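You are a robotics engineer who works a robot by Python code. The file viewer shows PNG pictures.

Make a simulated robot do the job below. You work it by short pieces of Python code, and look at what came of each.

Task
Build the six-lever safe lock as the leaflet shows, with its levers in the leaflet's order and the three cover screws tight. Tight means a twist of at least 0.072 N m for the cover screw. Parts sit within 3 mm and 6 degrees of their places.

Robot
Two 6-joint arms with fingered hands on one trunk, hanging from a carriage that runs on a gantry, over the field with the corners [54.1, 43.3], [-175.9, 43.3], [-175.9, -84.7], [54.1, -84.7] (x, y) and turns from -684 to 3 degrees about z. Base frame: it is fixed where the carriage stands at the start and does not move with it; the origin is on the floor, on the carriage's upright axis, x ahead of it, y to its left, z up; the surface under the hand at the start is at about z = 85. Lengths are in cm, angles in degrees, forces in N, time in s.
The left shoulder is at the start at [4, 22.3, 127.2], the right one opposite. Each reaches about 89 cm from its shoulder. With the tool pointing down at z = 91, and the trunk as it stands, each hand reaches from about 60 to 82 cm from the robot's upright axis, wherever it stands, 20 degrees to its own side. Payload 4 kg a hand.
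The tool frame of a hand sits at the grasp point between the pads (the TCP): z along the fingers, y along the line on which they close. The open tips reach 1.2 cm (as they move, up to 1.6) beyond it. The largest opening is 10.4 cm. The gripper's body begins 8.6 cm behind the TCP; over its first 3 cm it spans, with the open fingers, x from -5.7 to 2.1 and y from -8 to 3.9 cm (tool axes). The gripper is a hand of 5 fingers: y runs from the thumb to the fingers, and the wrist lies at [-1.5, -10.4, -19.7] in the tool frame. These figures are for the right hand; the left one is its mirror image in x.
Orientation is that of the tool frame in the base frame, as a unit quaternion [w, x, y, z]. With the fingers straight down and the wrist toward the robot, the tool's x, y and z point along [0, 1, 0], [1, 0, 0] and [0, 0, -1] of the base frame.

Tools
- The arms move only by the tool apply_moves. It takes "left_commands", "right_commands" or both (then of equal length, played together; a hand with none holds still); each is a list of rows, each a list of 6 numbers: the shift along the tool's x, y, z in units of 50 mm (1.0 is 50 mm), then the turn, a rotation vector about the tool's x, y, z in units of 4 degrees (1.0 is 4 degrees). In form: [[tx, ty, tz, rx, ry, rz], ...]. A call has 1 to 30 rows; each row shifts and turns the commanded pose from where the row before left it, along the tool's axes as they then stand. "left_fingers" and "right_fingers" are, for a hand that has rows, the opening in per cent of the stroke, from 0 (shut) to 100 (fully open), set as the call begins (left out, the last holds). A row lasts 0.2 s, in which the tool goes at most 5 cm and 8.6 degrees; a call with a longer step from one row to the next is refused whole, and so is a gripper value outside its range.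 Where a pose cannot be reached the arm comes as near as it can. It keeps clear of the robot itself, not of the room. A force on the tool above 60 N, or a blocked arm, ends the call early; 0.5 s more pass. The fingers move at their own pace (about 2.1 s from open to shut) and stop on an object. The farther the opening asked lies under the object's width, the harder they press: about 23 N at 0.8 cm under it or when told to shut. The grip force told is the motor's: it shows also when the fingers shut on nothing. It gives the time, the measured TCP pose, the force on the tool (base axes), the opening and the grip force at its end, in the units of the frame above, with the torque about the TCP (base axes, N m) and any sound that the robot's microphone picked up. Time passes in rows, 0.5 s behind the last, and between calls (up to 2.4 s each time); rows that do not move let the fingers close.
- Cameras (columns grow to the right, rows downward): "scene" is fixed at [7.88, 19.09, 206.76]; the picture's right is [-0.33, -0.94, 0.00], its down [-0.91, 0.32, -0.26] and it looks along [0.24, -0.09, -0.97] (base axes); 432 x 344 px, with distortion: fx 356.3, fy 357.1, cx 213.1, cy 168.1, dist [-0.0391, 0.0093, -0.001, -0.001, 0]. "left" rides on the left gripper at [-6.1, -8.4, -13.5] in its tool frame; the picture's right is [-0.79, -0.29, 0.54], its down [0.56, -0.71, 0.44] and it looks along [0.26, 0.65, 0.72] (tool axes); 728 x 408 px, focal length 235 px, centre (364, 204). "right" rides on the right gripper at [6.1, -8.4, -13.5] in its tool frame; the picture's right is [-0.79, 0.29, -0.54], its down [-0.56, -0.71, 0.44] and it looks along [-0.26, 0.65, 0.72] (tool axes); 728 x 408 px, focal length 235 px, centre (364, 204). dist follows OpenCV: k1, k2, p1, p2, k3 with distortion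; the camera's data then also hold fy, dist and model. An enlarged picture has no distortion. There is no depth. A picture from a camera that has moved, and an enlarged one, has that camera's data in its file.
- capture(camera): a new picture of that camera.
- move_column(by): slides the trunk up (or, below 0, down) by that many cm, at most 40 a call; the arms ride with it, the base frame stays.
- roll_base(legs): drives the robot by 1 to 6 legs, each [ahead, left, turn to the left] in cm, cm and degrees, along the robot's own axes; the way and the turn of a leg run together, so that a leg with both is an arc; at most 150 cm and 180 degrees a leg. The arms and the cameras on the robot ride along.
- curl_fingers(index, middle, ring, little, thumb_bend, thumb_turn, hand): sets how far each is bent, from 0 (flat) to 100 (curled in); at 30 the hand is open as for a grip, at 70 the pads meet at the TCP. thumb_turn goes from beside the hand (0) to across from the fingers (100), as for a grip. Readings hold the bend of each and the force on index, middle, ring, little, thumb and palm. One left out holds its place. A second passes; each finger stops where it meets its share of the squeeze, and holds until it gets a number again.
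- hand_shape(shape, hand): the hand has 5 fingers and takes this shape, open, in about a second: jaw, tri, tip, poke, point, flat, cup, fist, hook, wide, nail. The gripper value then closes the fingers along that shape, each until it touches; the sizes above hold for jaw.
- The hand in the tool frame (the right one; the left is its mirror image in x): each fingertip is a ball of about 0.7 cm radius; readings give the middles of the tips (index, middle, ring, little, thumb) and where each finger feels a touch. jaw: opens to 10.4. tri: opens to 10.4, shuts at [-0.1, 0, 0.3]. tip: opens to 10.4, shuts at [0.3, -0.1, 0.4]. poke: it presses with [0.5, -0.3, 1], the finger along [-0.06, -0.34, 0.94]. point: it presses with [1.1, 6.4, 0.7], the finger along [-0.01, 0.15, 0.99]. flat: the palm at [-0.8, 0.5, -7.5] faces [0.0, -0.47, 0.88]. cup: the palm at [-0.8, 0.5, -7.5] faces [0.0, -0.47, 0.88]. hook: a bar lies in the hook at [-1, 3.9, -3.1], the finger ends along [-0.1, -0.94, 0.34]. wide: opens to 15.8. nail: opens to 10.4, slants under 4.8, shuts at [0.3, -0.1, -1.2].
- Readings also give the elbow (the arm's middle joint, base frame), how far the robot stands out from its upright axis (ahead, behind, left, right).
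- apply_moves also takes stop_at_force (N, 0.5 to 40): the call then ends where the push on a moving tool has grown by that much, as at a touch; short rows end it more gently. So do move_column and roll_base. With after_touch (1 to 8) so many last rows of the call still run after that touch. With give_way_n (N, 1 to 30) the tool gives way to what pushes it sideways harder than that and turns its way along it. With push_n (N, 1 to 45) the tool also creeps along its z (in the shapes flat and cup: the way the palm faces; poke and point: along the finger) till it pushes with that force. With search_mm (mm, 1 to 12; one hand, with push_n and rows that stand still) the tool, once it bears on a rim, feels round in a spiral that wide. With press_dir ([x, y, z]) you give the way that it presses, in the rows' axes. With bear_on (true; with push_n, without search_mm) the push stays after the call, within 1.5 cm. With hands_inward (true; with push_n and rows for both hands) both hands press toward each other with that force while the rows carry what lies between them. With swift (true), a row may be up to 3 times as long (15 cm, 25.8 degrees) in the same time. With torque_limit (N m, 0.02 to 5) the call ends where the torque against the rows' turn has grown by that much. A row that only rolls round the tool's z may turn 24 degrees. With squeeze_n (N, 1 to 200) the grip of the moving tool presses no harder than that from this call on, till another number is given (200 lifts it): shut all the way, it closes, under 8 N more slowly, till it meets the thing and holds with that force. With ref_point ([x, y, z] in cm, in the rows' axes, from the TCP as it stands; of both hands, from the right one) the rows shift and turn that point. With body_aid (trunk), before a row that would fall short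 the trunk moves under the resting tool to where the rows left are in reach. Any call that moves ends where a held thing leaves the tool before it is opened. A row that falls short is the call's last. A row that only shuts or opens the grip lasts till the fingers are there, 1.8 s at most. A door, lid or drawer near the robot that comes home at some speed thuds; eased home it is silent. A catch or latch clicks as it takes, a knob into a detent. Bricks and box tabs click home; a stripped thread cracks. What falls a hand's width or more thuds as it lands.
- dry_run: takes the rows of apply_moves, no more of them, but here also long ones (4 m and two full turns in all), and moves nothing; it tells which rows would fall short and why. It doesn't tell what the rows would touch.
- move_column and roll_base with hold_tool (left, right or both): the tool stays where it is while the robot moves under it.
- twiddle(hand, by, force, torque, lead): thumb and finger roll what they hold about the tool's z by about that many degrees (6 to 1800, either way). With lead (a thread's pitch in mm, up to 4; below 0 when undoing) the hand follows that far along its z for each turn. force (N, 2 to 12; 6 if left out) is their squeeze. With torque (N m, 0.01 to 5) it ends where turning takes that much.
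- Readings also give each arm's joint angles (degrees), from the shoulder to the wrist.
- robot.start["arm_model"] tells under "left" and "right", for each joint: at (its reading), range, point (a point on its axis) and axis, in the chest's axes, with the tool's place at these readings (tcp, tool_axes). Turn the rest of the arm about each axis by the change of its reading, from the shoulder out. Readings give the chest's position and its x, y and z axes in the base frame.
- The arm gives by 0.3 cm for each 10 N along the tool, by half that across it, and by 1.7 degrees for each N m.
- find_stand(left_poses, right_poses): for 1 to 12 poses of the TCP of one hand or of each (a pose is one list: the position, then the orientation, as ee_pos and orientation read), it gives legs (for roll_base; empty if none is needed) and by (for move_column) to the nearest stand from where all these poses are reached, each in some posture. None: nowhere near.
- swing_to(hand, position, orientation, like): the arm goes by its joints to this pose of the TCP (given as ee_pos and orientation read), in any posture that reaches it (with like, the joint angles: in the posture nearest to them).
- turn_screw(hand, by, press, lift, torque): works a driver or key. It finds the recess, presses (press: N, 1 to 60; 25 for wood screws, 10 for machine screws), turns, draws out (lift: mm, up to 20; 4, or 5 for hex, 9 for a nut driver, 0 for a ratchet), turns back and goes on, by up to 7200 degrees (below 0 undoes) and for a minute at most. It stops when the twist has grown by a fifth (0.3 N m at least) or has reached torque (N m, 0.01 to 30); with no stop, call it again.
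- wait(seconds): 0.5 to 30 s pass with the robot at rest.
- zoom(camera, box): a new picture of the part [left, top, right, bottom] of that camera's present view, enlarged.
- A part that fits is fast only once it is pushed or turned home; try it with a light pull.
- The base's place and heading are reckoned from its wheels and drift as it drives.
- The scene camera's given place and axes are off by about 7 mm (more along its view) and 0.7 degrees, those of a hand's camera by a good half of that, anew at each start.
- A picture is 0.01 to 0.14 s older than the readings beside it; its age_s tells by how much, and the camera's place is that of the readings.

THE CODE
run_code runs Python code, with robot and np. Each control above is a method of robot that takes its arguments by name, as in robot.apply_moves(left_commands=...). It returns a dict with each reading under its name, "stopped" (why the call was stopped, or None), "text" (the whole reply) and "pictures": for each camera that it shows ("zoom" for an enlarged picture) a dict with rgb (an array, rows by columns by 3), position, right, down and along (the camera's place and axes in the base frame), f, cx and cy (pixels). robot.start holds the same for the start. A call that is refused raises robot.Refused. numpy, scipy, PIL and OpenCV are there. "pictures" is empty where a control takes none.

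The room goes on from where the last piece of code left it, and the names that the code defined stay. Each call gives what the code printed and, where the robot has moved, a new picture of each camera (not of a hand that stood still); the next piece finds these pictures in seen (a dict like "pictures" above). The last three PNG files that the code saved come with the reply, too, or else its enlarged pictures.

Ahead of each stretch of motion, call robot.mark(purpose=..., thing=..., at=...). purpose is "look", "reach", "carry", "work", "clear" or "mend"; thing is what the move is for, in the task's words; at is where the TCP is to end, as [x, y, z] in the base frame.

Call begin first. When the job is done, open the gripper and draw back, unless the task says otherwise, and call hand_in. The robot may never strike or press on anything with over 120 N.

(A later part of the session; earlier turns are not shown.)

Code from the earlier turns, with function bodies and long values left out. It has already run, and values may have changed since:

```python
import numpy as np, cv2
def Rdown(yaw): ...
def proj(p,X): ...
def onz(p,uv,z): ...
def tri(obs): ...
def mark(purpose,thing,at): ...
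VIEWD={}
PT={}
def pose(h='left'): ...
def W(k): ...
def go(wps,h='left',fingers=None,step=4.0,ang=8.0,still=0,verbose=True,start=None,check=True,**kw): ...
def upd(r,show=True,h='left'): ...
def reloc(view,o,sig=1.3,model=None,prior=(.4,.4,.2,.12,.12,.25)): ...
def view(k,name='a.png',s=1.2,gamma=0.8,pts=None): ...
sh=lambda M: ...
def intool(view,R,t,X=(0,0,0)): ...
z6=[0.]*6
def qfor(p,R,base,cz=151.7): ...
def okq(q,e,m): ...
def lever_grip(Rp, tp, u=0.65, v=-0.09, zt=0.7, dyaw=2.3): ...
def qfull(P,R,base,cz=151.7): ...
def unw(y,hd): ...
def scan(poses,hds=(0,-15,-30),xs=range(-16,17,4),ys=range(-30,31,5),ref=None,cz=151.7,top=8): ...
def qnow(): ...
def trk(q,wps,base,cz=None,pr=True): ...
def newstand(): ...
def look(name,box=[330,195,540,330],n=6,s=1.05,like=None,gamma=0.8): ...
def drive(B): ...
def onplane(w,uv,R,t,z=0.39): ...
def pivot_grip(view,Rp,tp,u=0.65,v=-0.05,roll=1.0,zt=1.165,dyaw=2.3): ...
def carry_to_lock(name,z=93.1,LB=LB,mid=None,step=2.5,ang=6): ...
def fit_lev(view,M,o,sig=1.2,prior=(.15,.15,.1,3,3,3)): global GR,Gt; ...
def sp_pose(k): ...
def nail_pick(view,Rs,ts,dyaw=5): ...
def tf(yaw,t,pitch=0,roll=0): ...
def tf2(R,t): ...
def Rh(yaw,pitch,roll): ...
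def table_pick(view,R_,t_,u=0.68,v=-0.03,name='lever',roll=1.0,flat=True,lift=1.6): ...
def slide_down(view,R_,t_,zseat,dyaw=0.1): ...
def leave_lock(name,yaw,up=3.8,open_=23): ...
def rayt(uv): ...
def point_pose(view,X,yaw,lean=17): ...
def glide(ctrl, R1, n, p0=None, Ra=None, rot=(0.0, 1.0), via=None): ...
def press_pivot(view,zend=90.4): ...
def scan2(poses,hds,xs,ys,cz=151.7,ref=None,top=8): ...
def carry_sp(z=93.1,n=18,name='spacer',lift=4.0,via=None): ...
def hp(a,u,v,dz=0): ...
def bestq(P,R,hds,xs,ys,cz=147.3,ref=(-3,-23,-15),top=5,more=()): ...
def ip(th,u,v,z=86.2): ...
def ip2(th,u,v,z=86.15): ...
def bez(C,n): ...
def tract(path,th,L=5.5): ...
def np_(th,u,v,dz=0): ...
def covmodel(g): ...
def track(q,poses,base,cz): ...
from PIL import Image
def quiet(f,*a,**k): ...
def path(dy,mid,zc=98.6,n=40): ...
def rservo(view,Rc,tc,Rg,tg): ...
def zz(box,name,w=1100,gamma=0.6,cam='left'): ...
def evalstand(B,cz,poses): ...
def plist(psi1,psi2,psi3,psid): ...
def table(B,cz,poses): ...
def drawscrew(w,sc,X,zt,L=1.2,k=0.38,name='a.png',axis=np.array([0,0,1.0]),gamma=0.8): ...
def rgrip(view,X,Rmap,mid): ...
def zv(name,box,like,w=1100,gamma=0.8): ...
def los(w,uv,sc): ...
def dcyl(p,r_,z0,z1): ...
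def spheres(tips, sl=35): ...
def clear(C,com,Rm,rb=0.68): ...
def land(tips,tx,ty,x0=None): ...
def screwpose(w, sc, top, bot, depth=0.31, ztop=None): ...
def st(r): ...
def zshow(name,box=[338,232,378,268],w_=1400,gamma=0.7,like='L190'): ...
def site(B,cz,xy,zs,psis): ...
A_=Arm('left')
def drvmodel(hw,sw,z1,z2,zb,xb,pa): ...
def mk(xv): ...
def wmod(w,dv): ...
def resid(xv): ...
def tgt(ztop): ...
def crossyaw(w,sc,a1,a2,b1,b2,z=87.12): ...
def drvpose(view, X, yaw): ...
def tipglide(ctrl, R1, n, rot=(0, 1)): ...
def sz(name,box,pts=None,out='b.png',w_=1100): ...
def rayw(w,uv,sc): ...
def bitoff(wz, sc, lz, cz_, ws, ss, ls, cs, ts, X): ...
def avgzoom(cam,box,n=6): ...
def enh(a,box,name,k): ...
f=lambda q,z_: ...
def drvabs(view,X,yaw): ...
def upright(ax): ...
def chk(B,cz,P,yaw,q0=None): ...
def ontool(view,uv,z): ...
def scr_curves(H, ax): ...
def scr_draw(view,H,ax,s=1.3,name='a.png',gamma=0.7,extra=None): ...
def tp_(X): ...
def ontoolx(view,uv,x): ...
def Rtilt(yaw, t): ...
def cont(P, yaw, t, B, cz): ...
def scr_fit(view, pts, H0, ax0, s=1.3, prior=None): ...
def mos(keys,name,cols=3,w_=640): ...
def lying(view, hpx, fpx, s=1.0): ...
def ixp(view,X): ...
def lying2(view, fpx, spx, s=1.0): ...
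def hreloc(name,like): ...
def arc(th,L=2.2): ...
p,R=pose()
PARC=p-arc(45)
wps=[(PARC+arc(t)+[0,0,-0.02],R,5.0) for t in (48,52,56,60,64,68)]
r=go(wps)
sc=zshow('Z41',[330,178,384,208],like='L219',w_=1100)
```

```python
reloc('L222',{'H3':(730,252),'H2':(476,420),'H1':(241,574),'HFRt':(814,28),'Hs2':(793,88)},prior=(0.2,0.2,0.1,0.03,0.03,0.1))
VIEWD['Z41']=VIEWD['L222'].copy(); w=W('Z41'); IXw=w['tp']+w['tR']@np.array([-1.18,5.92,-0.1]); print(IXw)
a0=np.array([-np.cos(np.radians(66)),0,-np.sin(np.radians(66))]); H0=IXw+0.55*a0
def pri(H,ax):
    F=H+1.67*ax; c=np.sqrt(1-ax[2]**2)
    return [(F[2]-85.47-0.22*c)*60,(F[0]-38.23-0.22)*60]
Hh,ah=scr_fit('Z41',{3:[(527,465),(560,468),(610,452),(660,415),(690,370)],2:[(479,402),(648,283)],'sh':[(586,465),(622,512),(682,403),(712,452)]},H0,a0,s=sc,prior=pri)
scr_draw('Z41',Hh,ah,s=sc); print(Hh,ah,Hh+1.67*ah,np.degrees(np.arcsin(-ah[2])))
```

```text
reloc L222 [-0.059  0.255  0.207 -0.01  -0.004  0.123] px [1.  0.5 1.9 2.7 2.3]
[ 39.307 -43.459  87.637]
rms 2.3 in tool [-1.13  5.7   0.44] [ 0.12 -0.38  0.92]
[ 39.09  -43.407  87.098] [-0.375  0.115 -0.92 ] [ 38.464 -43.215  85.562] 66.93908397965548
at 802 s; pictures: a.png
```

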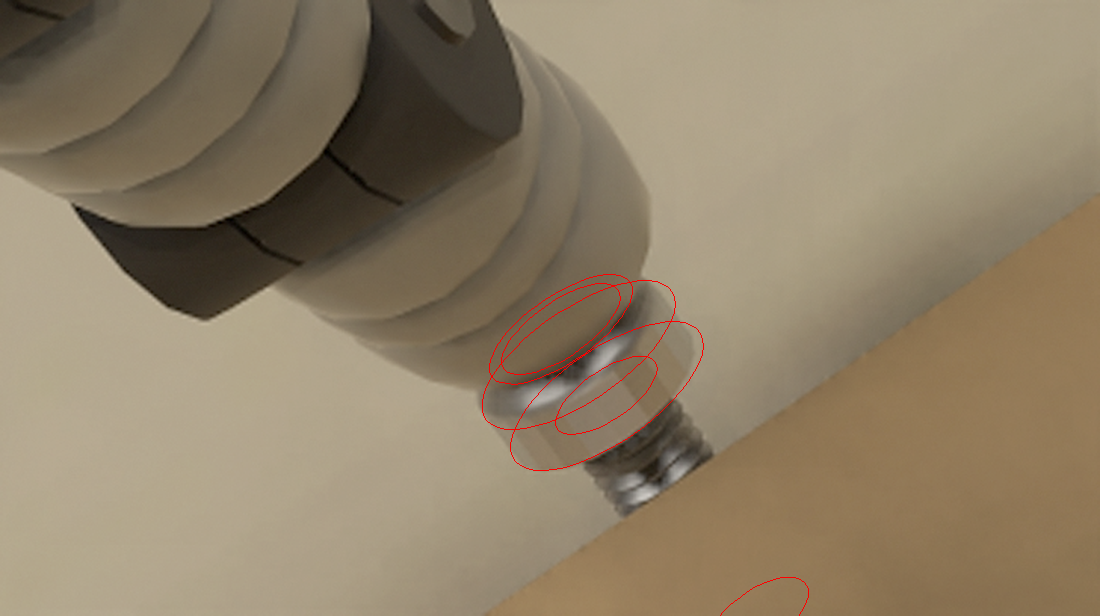

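```python
p,R=pose()
wps=[(p+np.array(d),R,5.0) for d in ((-0.12,0.03,0.02),(-0.27,0.07,0.04),(-0.43,0.11,0.05),(-0.58,0.15,0.05),(-0.72,0.18,0.05),(-0.8,0.2,0.05))]
r=go(wps); st(r)
sc=zshow('Z42',[330,178,384,208],like='L222',w_=1100)
```

```text
t=803.7 stop=None pos=[32.69, -42.44, 87.42] ypr=[ 0.3 -0.5 -0.2] F=[-0.3, -1.0, 1.3] open=10.6 grip=0.6
  | left_touch: [[-1.04, 6.22, 0.59], -, -, -, -]
  | stops so far: 1
[[-1.06, 6.04, 0.09], [0.97, -0.37, -4.72]] [0.05, -5.87, 0.24] [1.7, 0.0, 0.1, 0.1, 0.0, 0.0] [[-1.04, 6.22, 0.59], None, None, None, None] [30.0, 93.0, 95.0, 96.0, 35.0, 97.0]
at 804 s; pictures: scene, left, a.png
```

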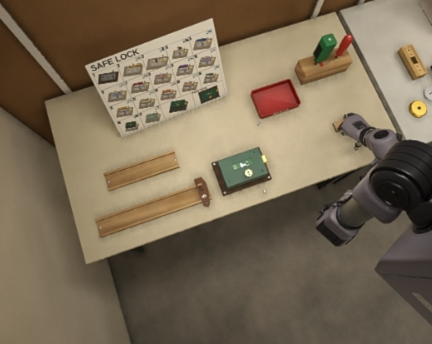

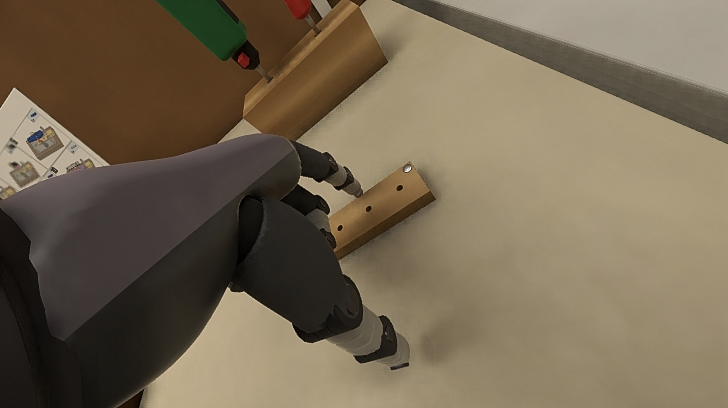

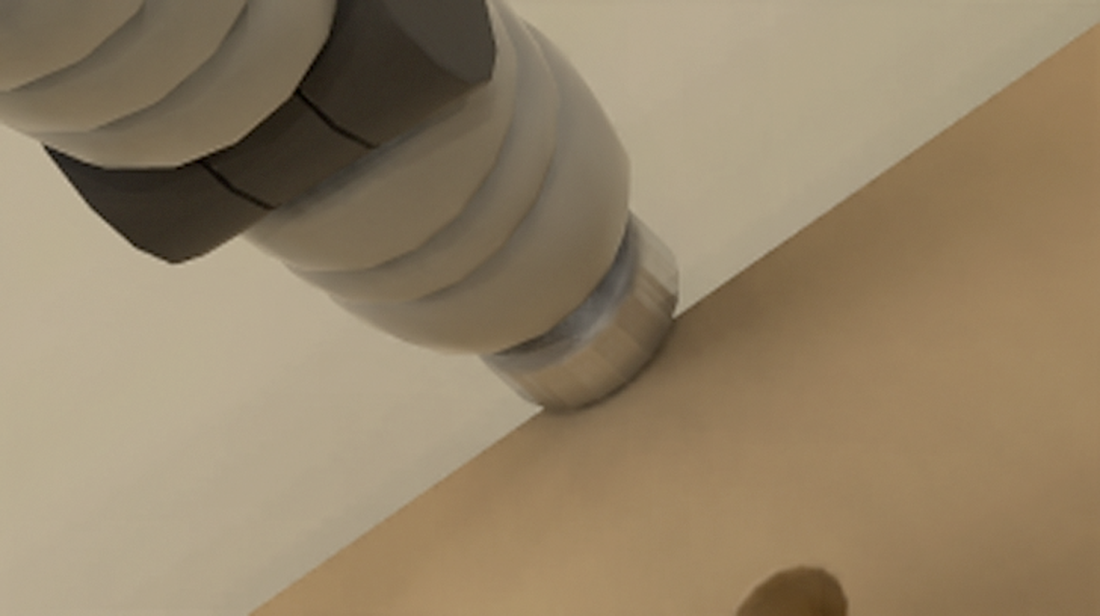

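```python
p,R=pose(); mark('reach','screw',[38.7,-42.8,86.1])
r=go([(p+[-0.03,0,0.15],R,5),(p+[-0.03,0,0.5],R,5),(p+[0,0,1.1],R,5),(p+[0,0,1.7],R,5)]); st(r)
sc=zshow('Z43',[330,178,384,208],like='L222',w_=1100)
```

```text
t=805.5 stop=None pos=[32.68, -42.36, 89.25] ypr=[ 0.3 -0.2 -0.2] F=[-0.2, 0.3, -0.4] open=10.48 grip=0.0
  | stops so far: 1
[[-1.14, 6.03, 0.17], [0.97, -0.37, -4.72]] [0.05, -5.87, 0.24] [0.1, 0.1, 0.0, 0.1, 0.0, 0.0] None [30.0, 93.0, 95.0, 96.0, 35.0, 97.0]
at 806 s; pictures: scene, left, a.png
```

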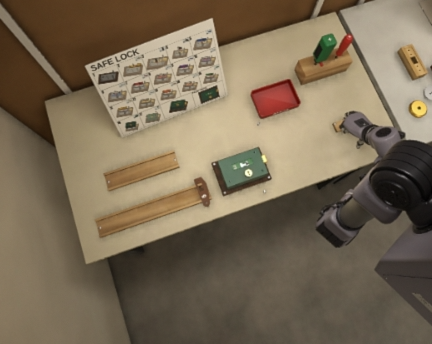

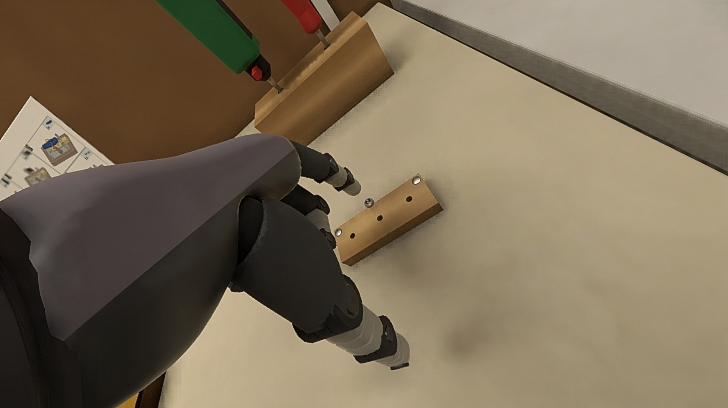

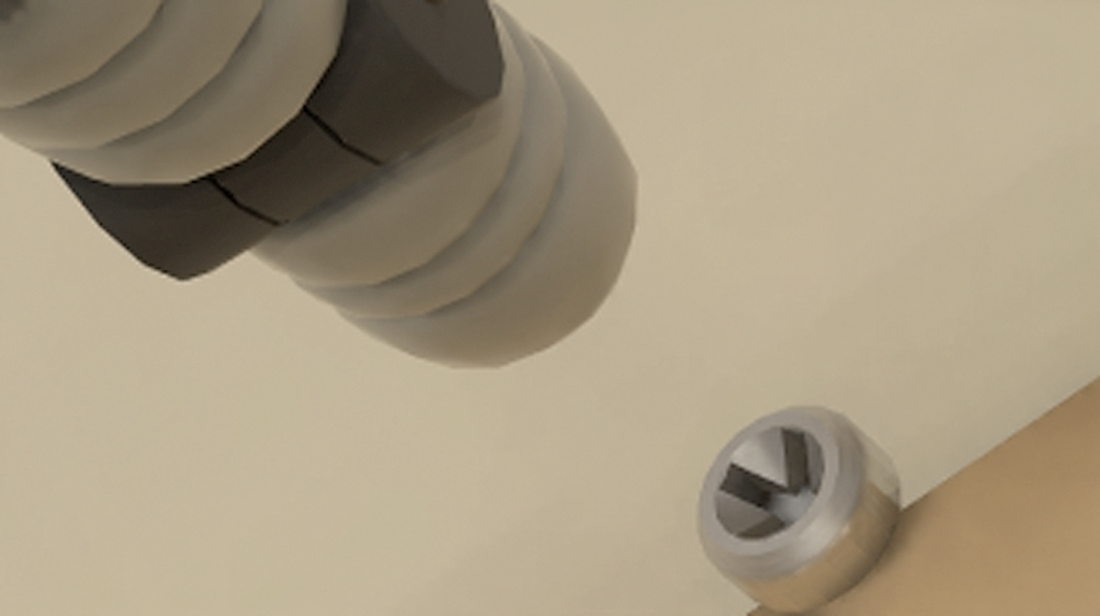

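```python
look('L223',box=[325,165,450,275],n=8,s=1.0,like='L222',gamma=0.7)
w=W('L223'); print(proj(w,[PT[k] for k in ('H3','H2','H1','HFRt','Hs2','Hs1','HNRt','HNRb')]))
```

```text
[[699.1   279.742]
 [461.895 433.107]
 [243.321 575.26 ]
 [772.216  71.206]
 [752.322 130.485]
 [123.368 545.825]
 [934.071 306.139]
 [975.203 366.698]]
at 806 s; pictures: a.png
```

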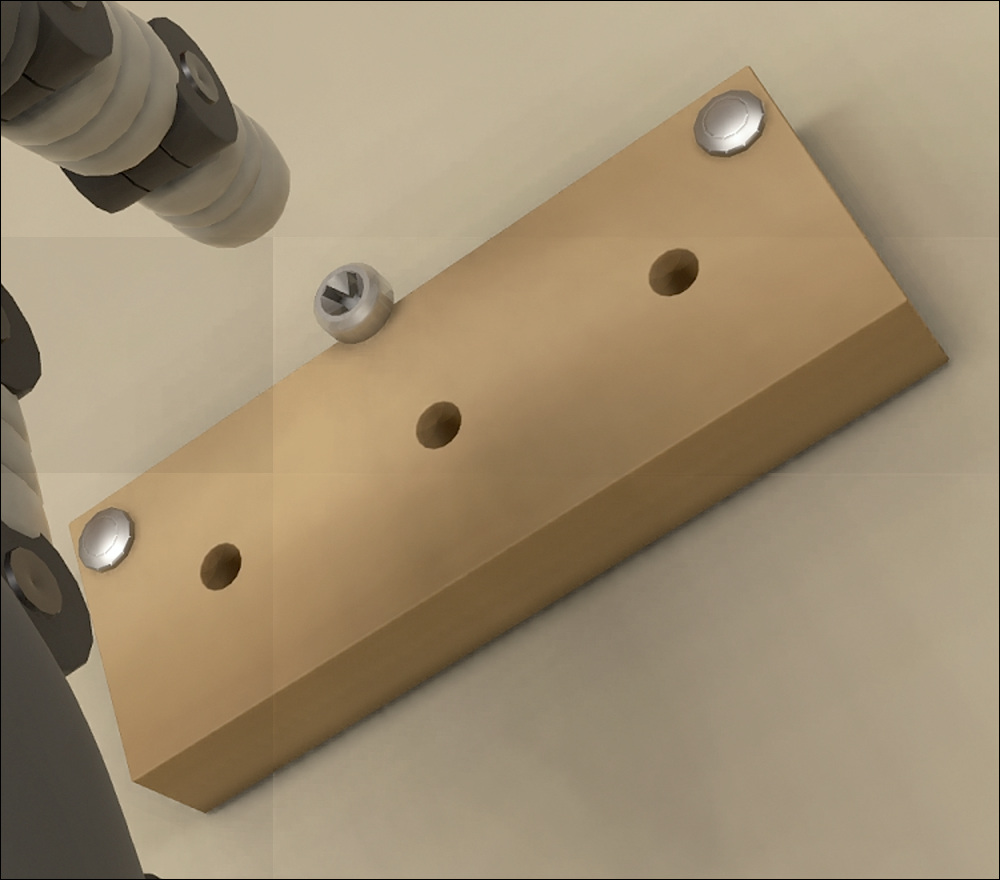

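```python
reloc('L223',{'H3':(674,272),'H2':(439,425),'H1':(221,566),'HFRt':(750,66),'Hs2':(729,121),'HNRt':(907,299),'HNRb':(949,360)},prior=(0.4,0.4,0.3,0.05,0.05,0.15))
w=W('L223'); X3=onz(w,np.array([343,293]),87.16)[0]; print(X3)
PT['HNLt']=onz(w,np.array([133,781]),86.83)[0]; PT['HNLb']=onz(w,np.array([206,813]),85.47)[0]; PT['HFLt']=onz(w,np.array([68,523]),86.83)[0]; print(PT['HNLt'],PT['HNLb'],PT['HFLt'])
MN=np.array([-0.47,-0.2,-0.89])   # middle between the nail edges, camera frame
Pg,Rg=rgrip('L223',np.array([X3[0],X3[1],86.83+0.9]),Rdown(0),MN); p,R=pose(); print(Pg,p)
wps=glide([p+[2,0,0.3],Pg+[-0.5,0,2.4],Pg+[0,0,1.2]],Rg,9)
r=go(wps,fingers=20,squeeze_n=200); st(r)
r=go([(Pg,Rg,0.5)],still=1,stop_at_force=2.5); st(r)
look('L224',box=[325,205,445,315],n=8,s=1.0,like='L223',gamma=0.7)
w=W('L224'); print(proj(w,[PT[k] for k in ('H3','H2','H1','HFRt','Hs2')]), proj(w,[X3]))
```

```text
reloc L223 [-0.216  0.088  0.068 -0.014 -0.001  0.237] px [0.8 0.2 0.9 2.  2.4 0.7 0.9]
[ 38.514 -43.209  87.16 ]
[ 34.682 -38.781  86.83 ] [ 34.678 -38.782  85.47 ] [ 38.258 -38.759  86.83 ]
[ 38.928 -42.851  86.772] [ 32.835 -42.199  89.241]
t=807.8 stop=None pos=[38.61, -42.84, 87.85] ypr=[-0.2  0.2 -0.1] F=[0.0, -0.4, 0.0] open=2.06 grip=0.0
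  | stops so far: 1
[[-0.68, 1.59, -1.11], [0.97, -0.37, -4.72]] [-0.24, -1.79, -1.35] [0.0, 0.0, 0.1, 0.0, 0.0, 0.0] None [72.0, 93.0, 95.0, 96.0, 50.0, 100.0]
t=808.9 stop=None pos=[38.95, -42.96, 86.84] ypr=[-0.2  0.2 -0.1] F=[0.3, 0.5, -0.4] open=2.03 grip=0.0
  | stops so far: 1
[[-0.7, 1.72, -1.17], [0.97, -0.37, -4.72]] [-0.17, -1.89, -1.25] [0.0, 0.0, 0.0, 0.0, 0.1, 0.1] None [72.0, 93.0, 95.0, 96.0, 50.0, 100.0]
[[794.505 428.37 ]
 [464.695 616.31 ]
 [169.054 786.091]
 [887.783 118.141]
 [863.62  208.292]] [[330.84 400.98]]
at 809 s; pictures: scene, left, a.png
```

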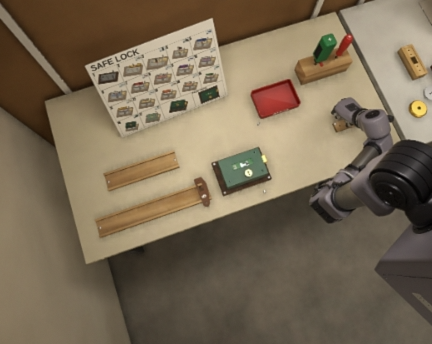

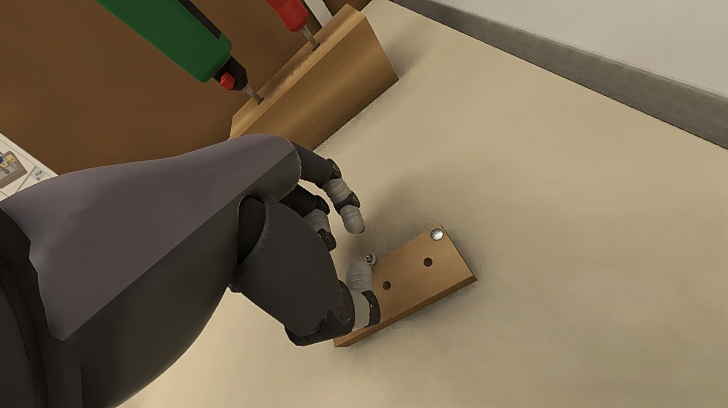

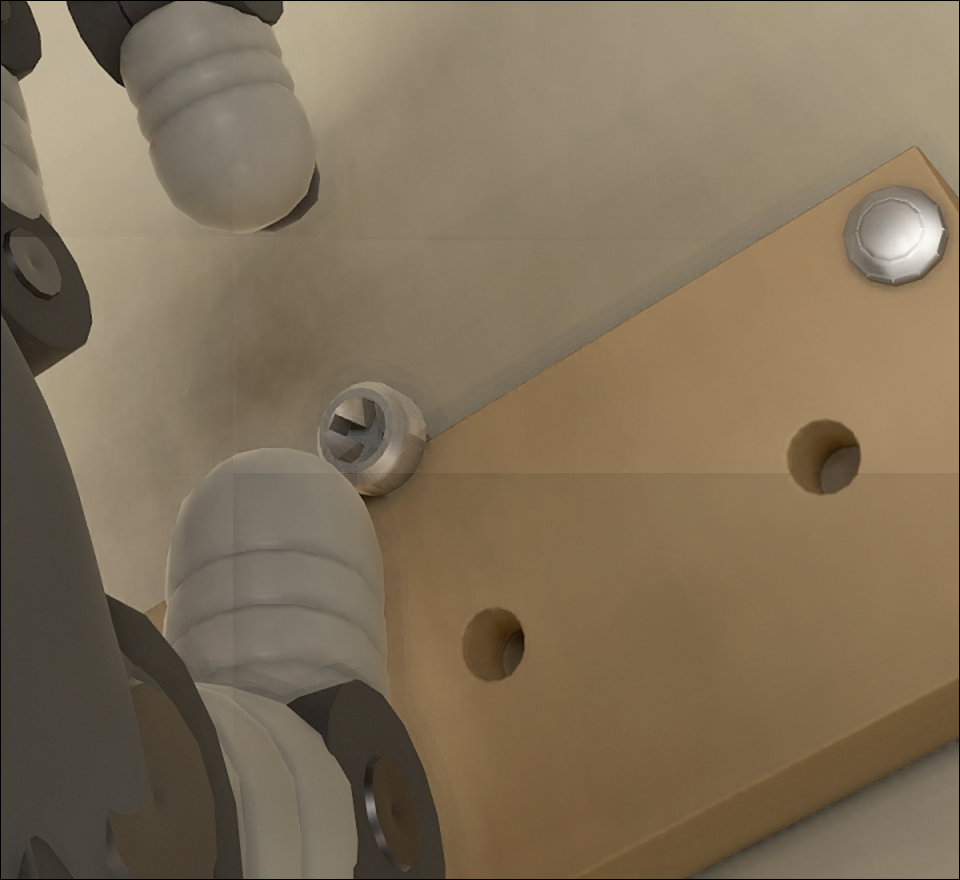

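```python
reloc('L224',{'H3':(824,457),'H2':(494,644),'HFRt':(916,146),'Hs2':(893,233)},prior=(0.4,0.4,0.3,0.03,0.03,0.1))
w=W('L224'); Xa=onz(w,np.array([356,429]),87.16)[0]; print(Xa,tri([(W('L223'),np.array([343,293.])),(w,np.array([356,429.]))]),intool('L224',np.eye(3),Xa)[0])
print(ontool('L224',(238,160),-1.52),ontool('L224',(276,552),-1.65))
```

```text
reloc L224 [ 0.014  0.144  0.271 -0.001 -0.001  0.026] px [1.2 0.3 1.7 2.2]
[ 38.505 -43.194  87.16 ] (array([ 38.477, -43.219,  87.206]), [0.004821569660589491, 0.004821569660586554]) [-0.433 -0.493 -0.112]
[-0.844  1.496 -1.52 ] [-0.174 -1.886 -1.65 ]
at 809 s; pictures: none, as the robot has not moved
```

```python
Pg,Rg=rgrip('L224',np.array([Xa[0],Xa[1],86.83]),Rdown(0),np.array([-0.47,-0.13,-0.87])); p,R=pose(); print(Pg,p)
r=go([(Pg+[0,0,0.6],Rg,0.35),(Pg+[0,0,-0.5],Rg,0.14)],stop_at_force=1.5); st(r)
look('L225',box=[325,205,445,315],n=8,s=1.0,like='L224',gamma=0.7)
w=W('L225'); print(proj(w,[PT[k] for k in ('H3','H2','HFRt','Hs2')]), proj(w,[Xa]))
```

```text
[ 38.621 -42.868  85.689] [ 38.986 -42.907  86.775]
t=810.9 stop=stopped in row 7 (left hand): the force on the tool changed by as much as was asked; the commanded pose now lies on the row's line, as far along as the tool got pos=[38.57, -42.9, 85.83] ypr=[-0.2 -0.2 -0.3] F=[-0.4, -0.2, 1.2] open=2.03 grip=0.1
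  | left_touch: [-, -, -, -, [-0.51, -1.34, -0.45]]
  | stops so far: 1
  | stopped in row 7 (left hand): the force on the tool changed by as much as was asked; the commanded pose now lies on the row's line, as far along as the tool got
[[-0.7, 1.72, -1.17], [0.97, -0.37, -4.72]] [-0.17, -1.89, -1.25] [0.1, 0.0, 0.0, 0.0, 0.3, 0.0] [None, None, None, None, [-0.51, -1.34, -0.45]] [72.0, 93.0, 95.0, 96.0, 50.0, 100.0]
[[755.959 383.638]
 [417.047 581.734]
 [853.825  65.573]
 [828.238 157.361]] [[281.632 364.762]]
at 811 s; pictures: scene, left, a.png
```

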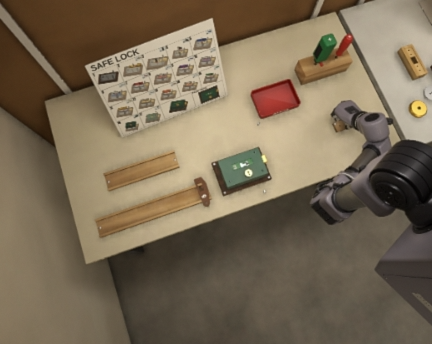

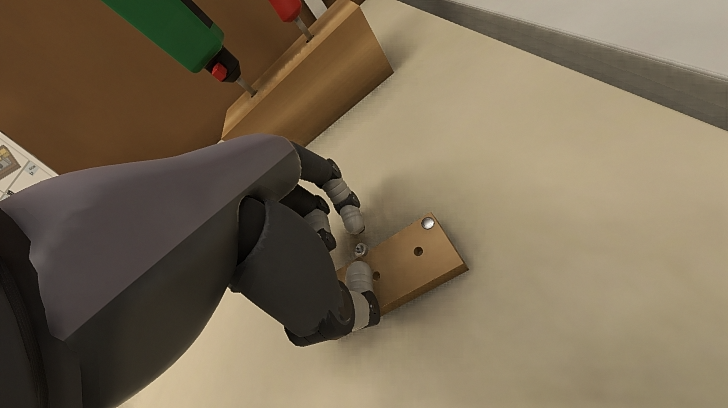

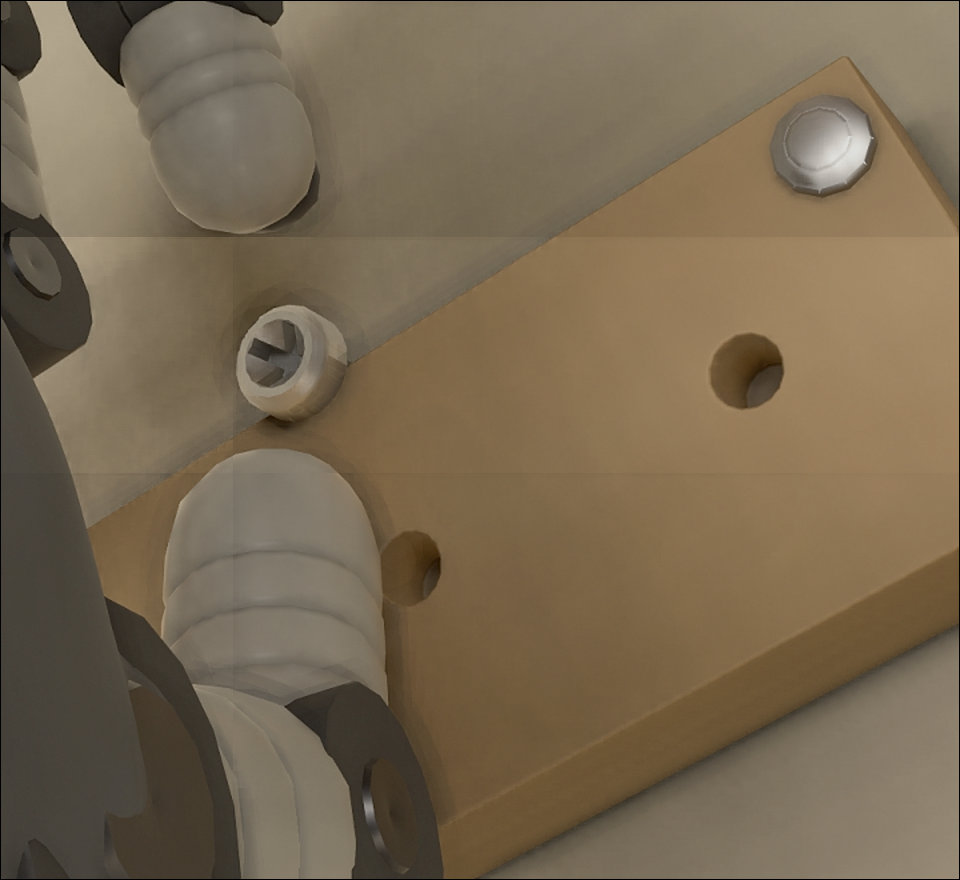

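```python
reloc('L225',{'H3':(747,371),'H2':(411,568),'HFRt':(846,56),'Hs2':(822,143)},prior=(0.3,0.3,0.3,0.03,0.03,0.1))
w=W('L225'); Xb_=onz(w,np.array([274,354]),87.18)[0]; print(Xb_,intool('L225',np.eye(3),Xb_)[0],'holder top in tool',intool('L225',np.eye(3),[Xb_[0],Xb_[1],86.83])[0])
```

```text
reloc L225 [-0.093  0.144  0.248 -0.002 -0.001  0.036] px [1.4 0.3 1.9 2.7]
[ 38.498 -43.18   87.18 ] [-0.401 -0.07  -1.106] holder top in tool [-0.399 -0.072 -0.756]
at 811 s; pictures: none, as the robot has not moved
```

```python
r=upd(robot.apply_moves(left_commands=[z6]*2,left_fingers=8,squeeze_n=1.5)); st(r)
sc=zshow('Z44',[333,230,387,266],like='L225',w_=1100)
```

```text
t=812.4 stop=None pos=[38.58, -42.9, 85.87] ypr=[-0.2 -0.2 -0.3] F=[-0.07, 0.07, 0.7] open=0.84 grip=0.0
  | left_touch: [-, -, -, -, [-0.49, -0.74, -0.49]]
  | stops so far: 1
[[-0.66, 0.96, -1.26], [0.97, -0.37, -4.72]] [-0.07, -1.21, -1.29] [0.1, 0.1, 0.0, 0.1, 1.6, 0.1] [None, None, None, None, [-0.49, -0.74, -0.49]] [74.0, 93.0, 95.0, 96.0, 51.0, 100.0]
at 812 s; pictures: scene, left, a.png
```

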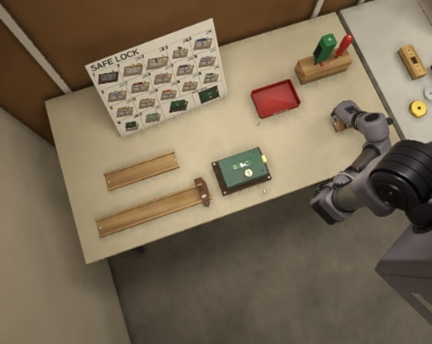

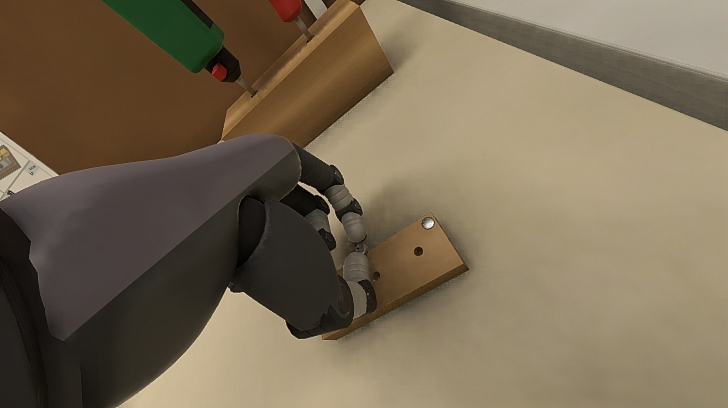

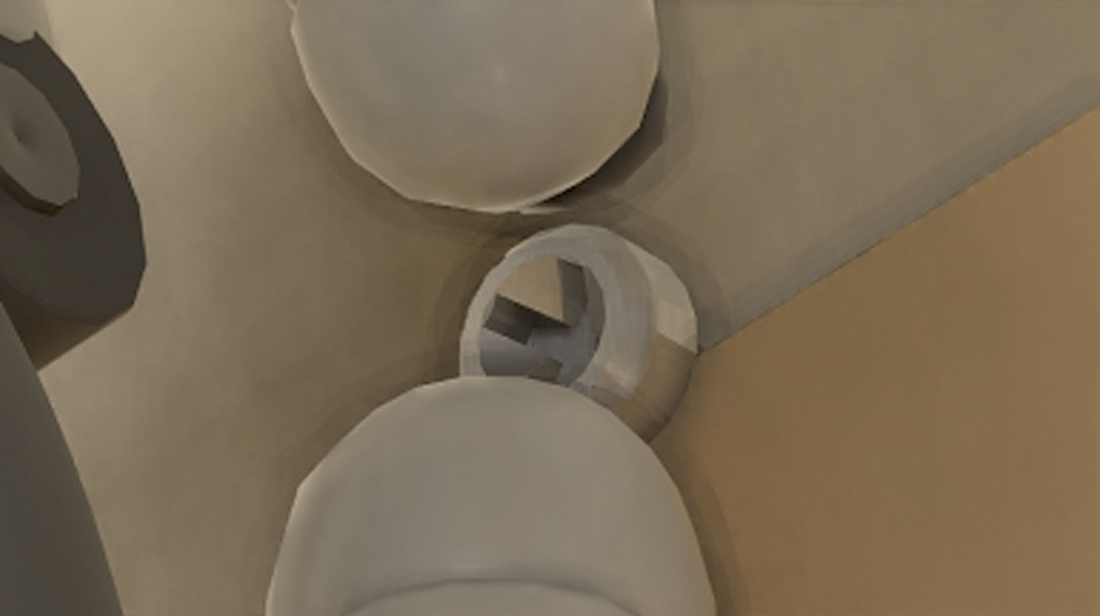

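```python
r=upd(robot.apply_moves(left_commands=[[0,0,-0.03,0,0,0],z6]),False); st(r); print(r['left_ee_pos'])
r=upd(robot.apply_moves(left_commands=[z6]*3,left_fingers=0,squeeze_n=1.5)); st(r)
sc=zshow('Z45',[333,230,387,266],like='L225',w_=1100)
```

```text
[[-0.66, 0.96, -1.26], [0.97, -0.37, -4.72]] [0.03, -1.19, -1.3] [0.0, 0.0, 0.1, 0.0, 0.0, 0.1] None [74.0, 93.0, 95.0, 96.0, 51.0, 100.0]
[38.62, -43.01, 86.1]
t=814.3 stop=None pos=[38.79, -43.07, 86.18] ypr=[-0.2 -0.2 -0.3] F=[0.11, -0.11, 0.74] open=0.37 grip=1.4
  | left_touch: [[-0.49, 0.31, -0.64], -, -, -, [-0.45, -0.58, -0.64]]
  | stops so far: 1
[[-0.71, 0.78, -1.2], [0.97, -0.32, -5.02]] [-0.06, -0.96, -1.29] [1.4, 0.1, 0.0, 0.1, 0.9, 0.0] [[-0.49, 0.31, -0.64], None, None, None, [-0.45, -0.58, -0.64]] [75.0, 95.0, 97.0, 97.0, 52.0, 100.0]
at 814 s; pictures: scene, left, a.png
```

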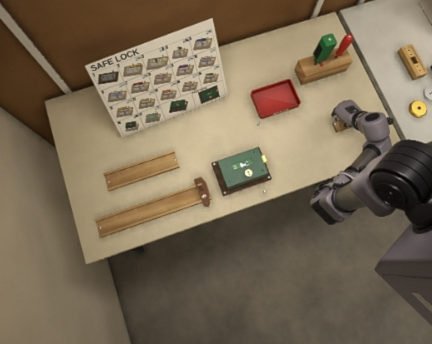

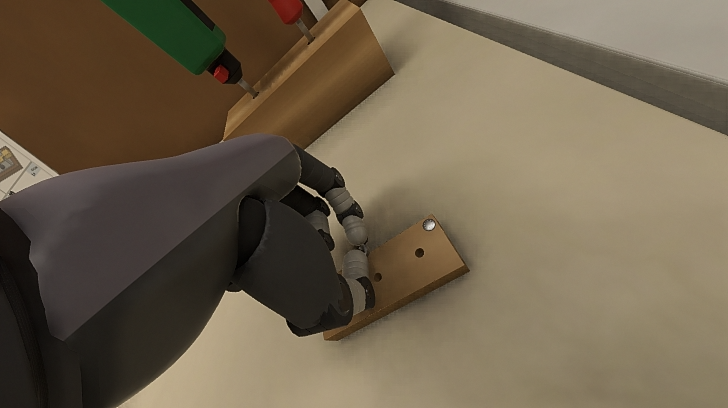

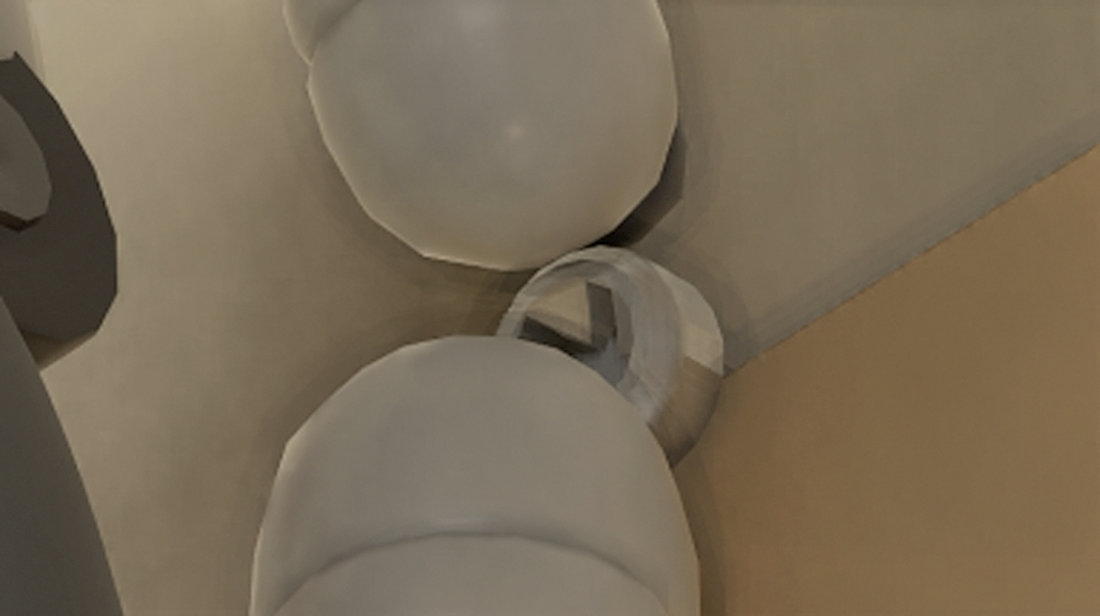

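```python
p,R=pose(); mark('carry','screw',[36.5,-6,93])
r=go([(p+[0.03,0,0.25],R,5),(p+[0.08,0,0.7],R,5),(p+[0.12,0,1.3],R,5),(p+[0.15,0,1.8],R,5)],still=1); st(r)
sc=zshow('Z46',[333,230,387,266],like='L225',w_=1100)
```

```text
t=815.4 stop=None pos=[38.9, -43.03, 87.82] ypr=[-0.2 -0.2 -0.3] F=[0.3, 0.2, 0.3] open=0.37 grip=1.7
  | left_touch: [[-0.43, 0.28, -0.59], -, -, -, [-0.42, -0.67, -0.62]]
  | stops so far: 1
[[-0.71, 0.78, -1.2], [0.97, -0.32, -5.02]] [0.01, -1.0, -1.37] [0.9, 0.1, 0.0, 0.1, 0.9, 0.0] [[-0.43, 0.28, -0.59], None, None, None, [-0.42, -0.67, -0.62]] [75.0, 95.0, 97.0, 97.0, 52.0, 100.0]
at 815 s; pictures: scene, left, a.png
```

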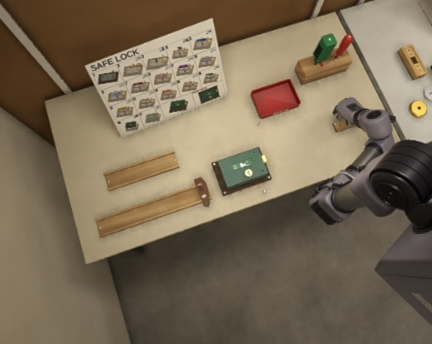

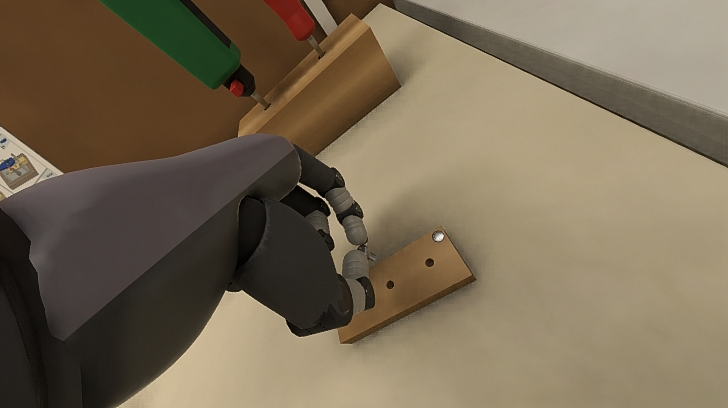

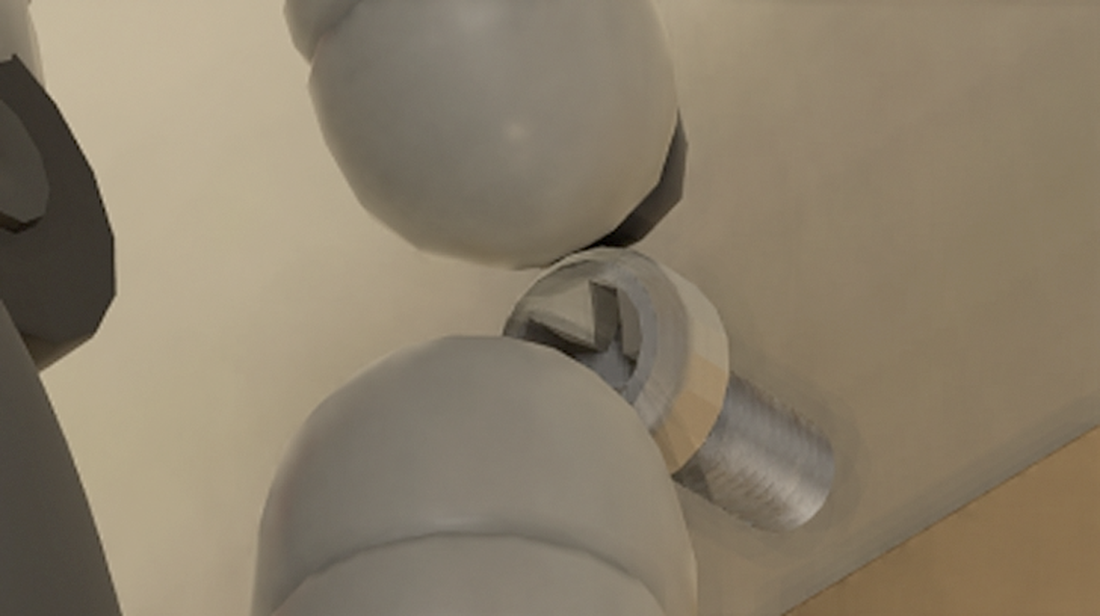

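```python
w=W('Z46'); H0=w['tp']+w['tR']@ontool('Z46',np.array([580,335])/sc,-1.0); a0=w['tR']@np.array([0,0,1.0])
def pri(H,ax): 
    t=w['tR'].T@(H-w['tp']); return [(t[1]+0.22)*30]
Hh,ah=scr_fit('Z46',{0:[(600,277),(632,300),(642,340),(630,390),(560,283),(530,310)],3:[(700,290),(727,345),(722,410),(690,460)],2:[(610,247),(520,300)],5:[(834,455),(825,500),(790,531)],'sh':[(735,374),(815,423),(680,482),(760,524)]},H0,a0,s=sc,prior=pri)
scr_draw('Z46',Hh,ah,s=sc); print(w['tR'].T@(Hh+1.67*ah-w['tp']))
```

```text
rms 1.8 in tool [-0.47 -0.16 -0.97] [0.04 0.01 1.  ]
[-0.406 -0.145  0.695]
at 815 s; pictures: a.png
```

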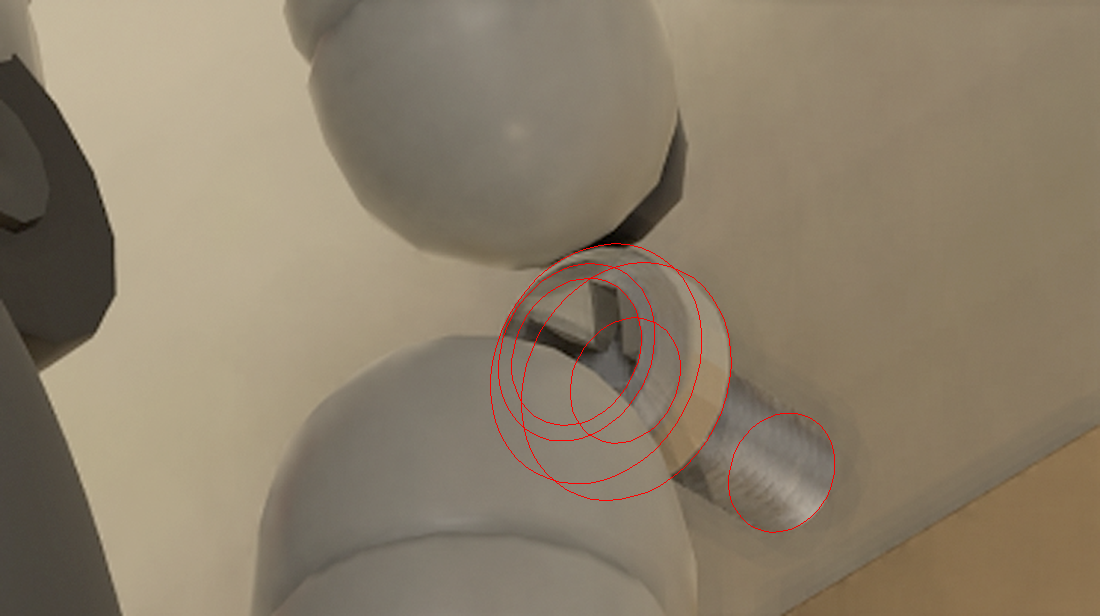

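```python
a0_=avgzoom('left',[352,240,379,262],4)
r=upd(robot.wait(seconds=1.0)); st(r)
a1_=avgzoom('left',[352,240,379,262],4)
Image.fromarray(np.concatenate([a0_,a1_],0).clip(0,255).astype(np.uint8)).resize((1092,1224),Image.LANCZOS).save('a.png')
import cv2
def shift(a,b_,box):
    x0,y0,x1,y1=box; A=cv2.cvtColor(a[y0:y1,x0:x1].astype(np.float32),cv2.COLOR_RGB2GRAY); B=cv2.cvtColor(b_[y0:y1,x0:x1].astype(np.float32),cv2.COLOR_RGB2GRAY)
    M=np.eye(2,3,dtype=np.float32); cc,M=cv2.findTransformECC(A,B,M,cv2.MOTION_TRANSLATION,(3,100,1e-6),None,3); return M[:,2].round(2),round(cc,3)
print(a0_.shape, shift(a0_,a1_,(280,130,560,380)))
```

```text
t=816.4 stop=None pos=[38.91, -43.03, 87.81] ypr=[-0.2 -0.2 -0.3] F=[0.12, 0.07, 0.09] open=0.37 grip=2.4
  | left_touch: [[-0.38, 0.33, -0.62], -, -, -, [-0.38, -0.54, -0.63]]
  | stops so far: 1
[[-0.71, 0.78, -1.2], [0.97, -0.32, -5.02]] [0.01, -1.0, -1.37] [1.0, 0.0, 0.1, 0.0, 0.8, 0.0] [[-0.38, 0.33, -0.62], None, None, None, [-0.38, -0.54, -0.63]] [75.0, 95.0, 97.0, 97.0, 52.0, 100.0]
Traceback (most recent call last):
  File "code528", line 4, in <module>
    Image.fromarray(np.concatenate([a0_,a1_],0).clip(0,255).astype(np.uint8)).resize((1092,1224),Image.LANCZOS).save('a.png')
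                    ~~~~~~~~~~~~~~^^^^^^^^^^^^^
ValueError: setting an array element with a sequence. The requested array has an inhomogeneous shape after 1 dimensions. The detected shape was (2,) + inhomogeneous part.
at 816 s; pictures: scene, 3543_zoom.png, 3544_zoom.png, 3545_zoom.png
```

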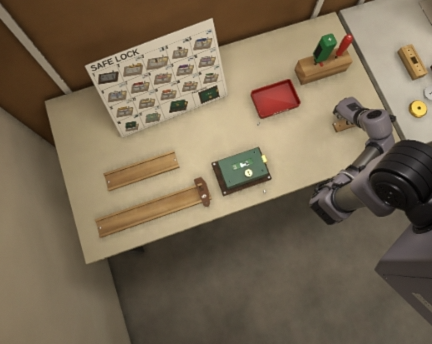

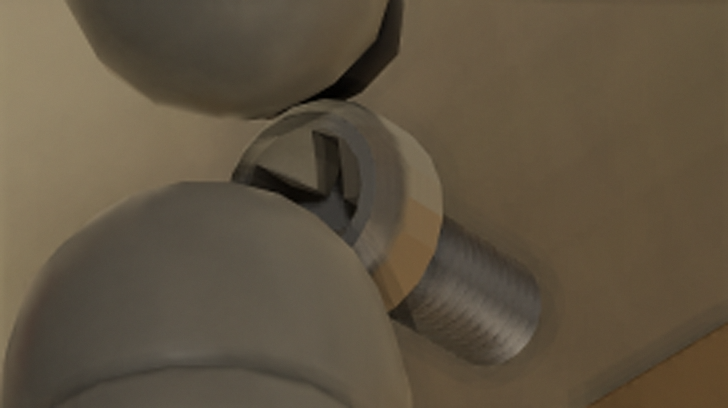

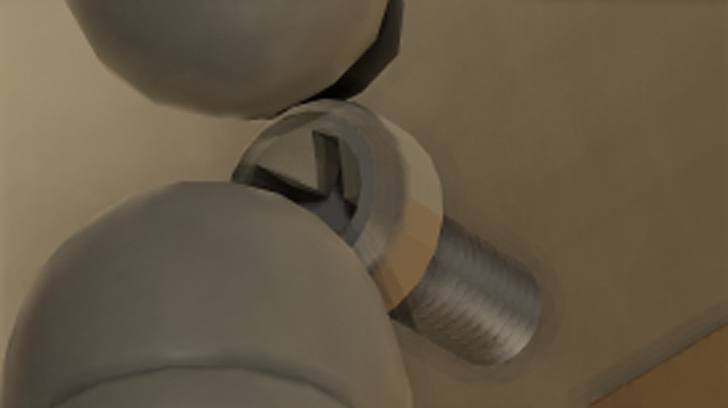

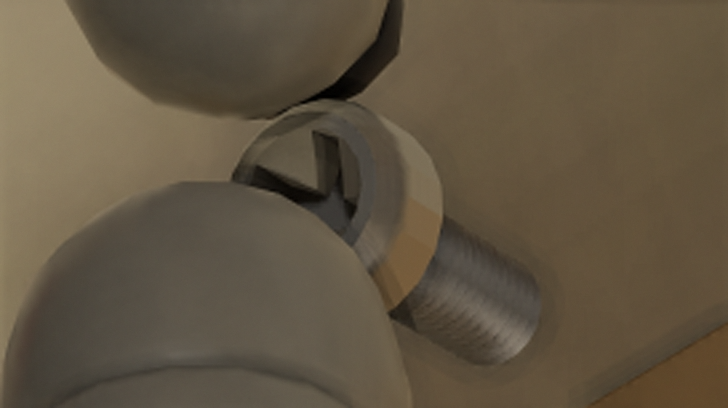

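```python
import cv2
def shift(a,b_,box):
    x0,y0,x1,y1=box; A=cv2.cvtColor(a[y0:y1,x0:x1].astype(np.float32),cv2.COLOR_RGB2GRAY); B=cv2.cvtColor(b_[y0:y1,x0:x1].astype(np.float32),cv2.COLOR_RGB2GRAY)
    M=np.eye(2,3,dtype=np.float32); cc,M=cv2.findTransformECC(A,B,M,cv2.MOTION_TRANSLATION,(3,100,1e-6),None,3); return M[:,2].round(2),round(cc,3)
A0_=a0_[0]; A1_=a1_[0]; print(A0_.shape, 'head',shift(A0_,A1_,(290,110,450,230)),'foot',shift(A0_,A1_,(440,230,560,380)),'thumb',shift(A0_,A1_,(20,170,260,400)))
# one stand for the rest: both standing screws, the three holes, with fingers and with the driver
def okall(B_,cz,L_):
    out=[]
    for nm,P,yaw in L_:
        q=chk(B_,cz,P,yaw,np.array([-20,10,85,-30,-65,90.])); out.append(nm+(':--' if q is None else ':m%d J2 %d J4 %d'%(A_.margin(q),q[1],q[2])))
    print(B_,cz,out)
Lf=[('PF',(36.3,-6,93),10),('PN',(29.5,-6,93),10),('PL',(29.5,5.5,93),20),('s2',(47,-12,86),10),('s1',(23.3,-5.2,86),55)]
for B_,cz in (([-19.5,-1.2,-64.8],147),([-19.5,-1.2,-64.8],152),([-18,-6,-65],150),([-16,-6,-65],150),([-20,-10,-65],147)): okall(B_,cz,Lf)
```

```text
(408, 728, 3) head (array([0.06, 0.02], dtype=float32), 0.997) foot (array([-0.02,  0.12], dtype=float32), 0.994) thumb (array([-0.08, -0.03], dtype=float32), 0.998)
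[-19.5, -1.2, -64.8] 147 ['PF:m37 J2 24 J4 106', 'PN:m32 J2 12 J4 111', 'PL:m17 J2 25 J4 116', 's2:m46 J2 23 J4 70', 's1:m20 J2 0 J4 93']
[-19.5, -1.2, -64.8] 152 ['PF:m42 J2 19 J4 95', 'PN:m33 J2 10 J4 101', 'PL:m22 J2 20 J4 105', 's2:m43 J2 20 J4 55', 's1:m22 J2 0 J4 81']
[-18, -6, -65] 150 ['PF:m31 J2 25 J4 104', 'PN:m28 J2 13 J4 109', 'PL:m11 J2 25 J4 110', 's2:m47 J2 24 J4 70', 's1:m23 J2 0 J4 92']
[-16, -6, -65] 150 ['PF:m30 J2 22 J4 106', 'PN:m27 J2 9 J4 110', 'PL:m11 J2 21 J4 111', 's2:m45 J2 22 J4 73', 's1:m20 J2 -2 J4 92']
[-20, -10, -65] 147 ['PF:m21 J2 38 J4 110', 'PN:m19 J2 25 J4 115', 'PL:m0 J2 39 J4 114', 's2:m49 J2 31 J4 77', 's1:m24 J2 7 J4 101']
at 816 s; pictures: none, as the robot has not moved
```

```python
p,R=pose(); mark('carry','screw',[36.5,-5.9,93.0])
r=go(glide([p+[0.3,0.3,1.0],p+[1.5,2.0,1.3]],Rdown(3),4))
r=drive([-19.5,-1.2,-64.8]); b=list(r['robot x, y, heading']); st(r)
look('L226',box=[130,90,420,300],n=5,s=1.0)
w=W('L226'); print({k:proj(w,[PT[k]])[0].round(0).tolist() for k in ('wFR','wNR','scr2')})
```

```text
t=817.7 stop=None pos=[40.35, -40.97, 89.19] ypr=[3.1 0.1 0.1] F=[-0.3, 0.3, 0.5] open=0.37 grip=1.7
  | left_touch: [[-0.34, 0.31, -0.55], -, -, -, [-0.39, -0.63, -0.57]]
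  | stops so far: 1
t=820.0 stop=stopped in leg 1: the held thing left the tool; the commanded pose is now the measured one pos=[37.02, -30.36, 89.21] ypr=[ 3.2 -0.1  0.1] F=[0.0, -0.7, 0.0] open=0.01 grip=1.6
  | stops so far: 1
  | stopped in leg 1: the held thing left the tool; the commanded pose is now the measured one
base [-15.8, -13.39, -64.4]
Traceback (most recent call last):
  File "code530", line 3, in <module>
    r=drive([-19.5,-1.2,-64.8]); b=list(r['robot x, y, heading']); st(r)
  File "code137", line 10, in drive
    if r['stopped']: raise Stop(r['stopped'])
                     ^^^^^^^^^^^^^^^^^^^^^^^^
Stop: stopped in leg 1: the held thing left the tool; the commanded pose is now the measured one
at 820 s; pictures: scene, right, left
```

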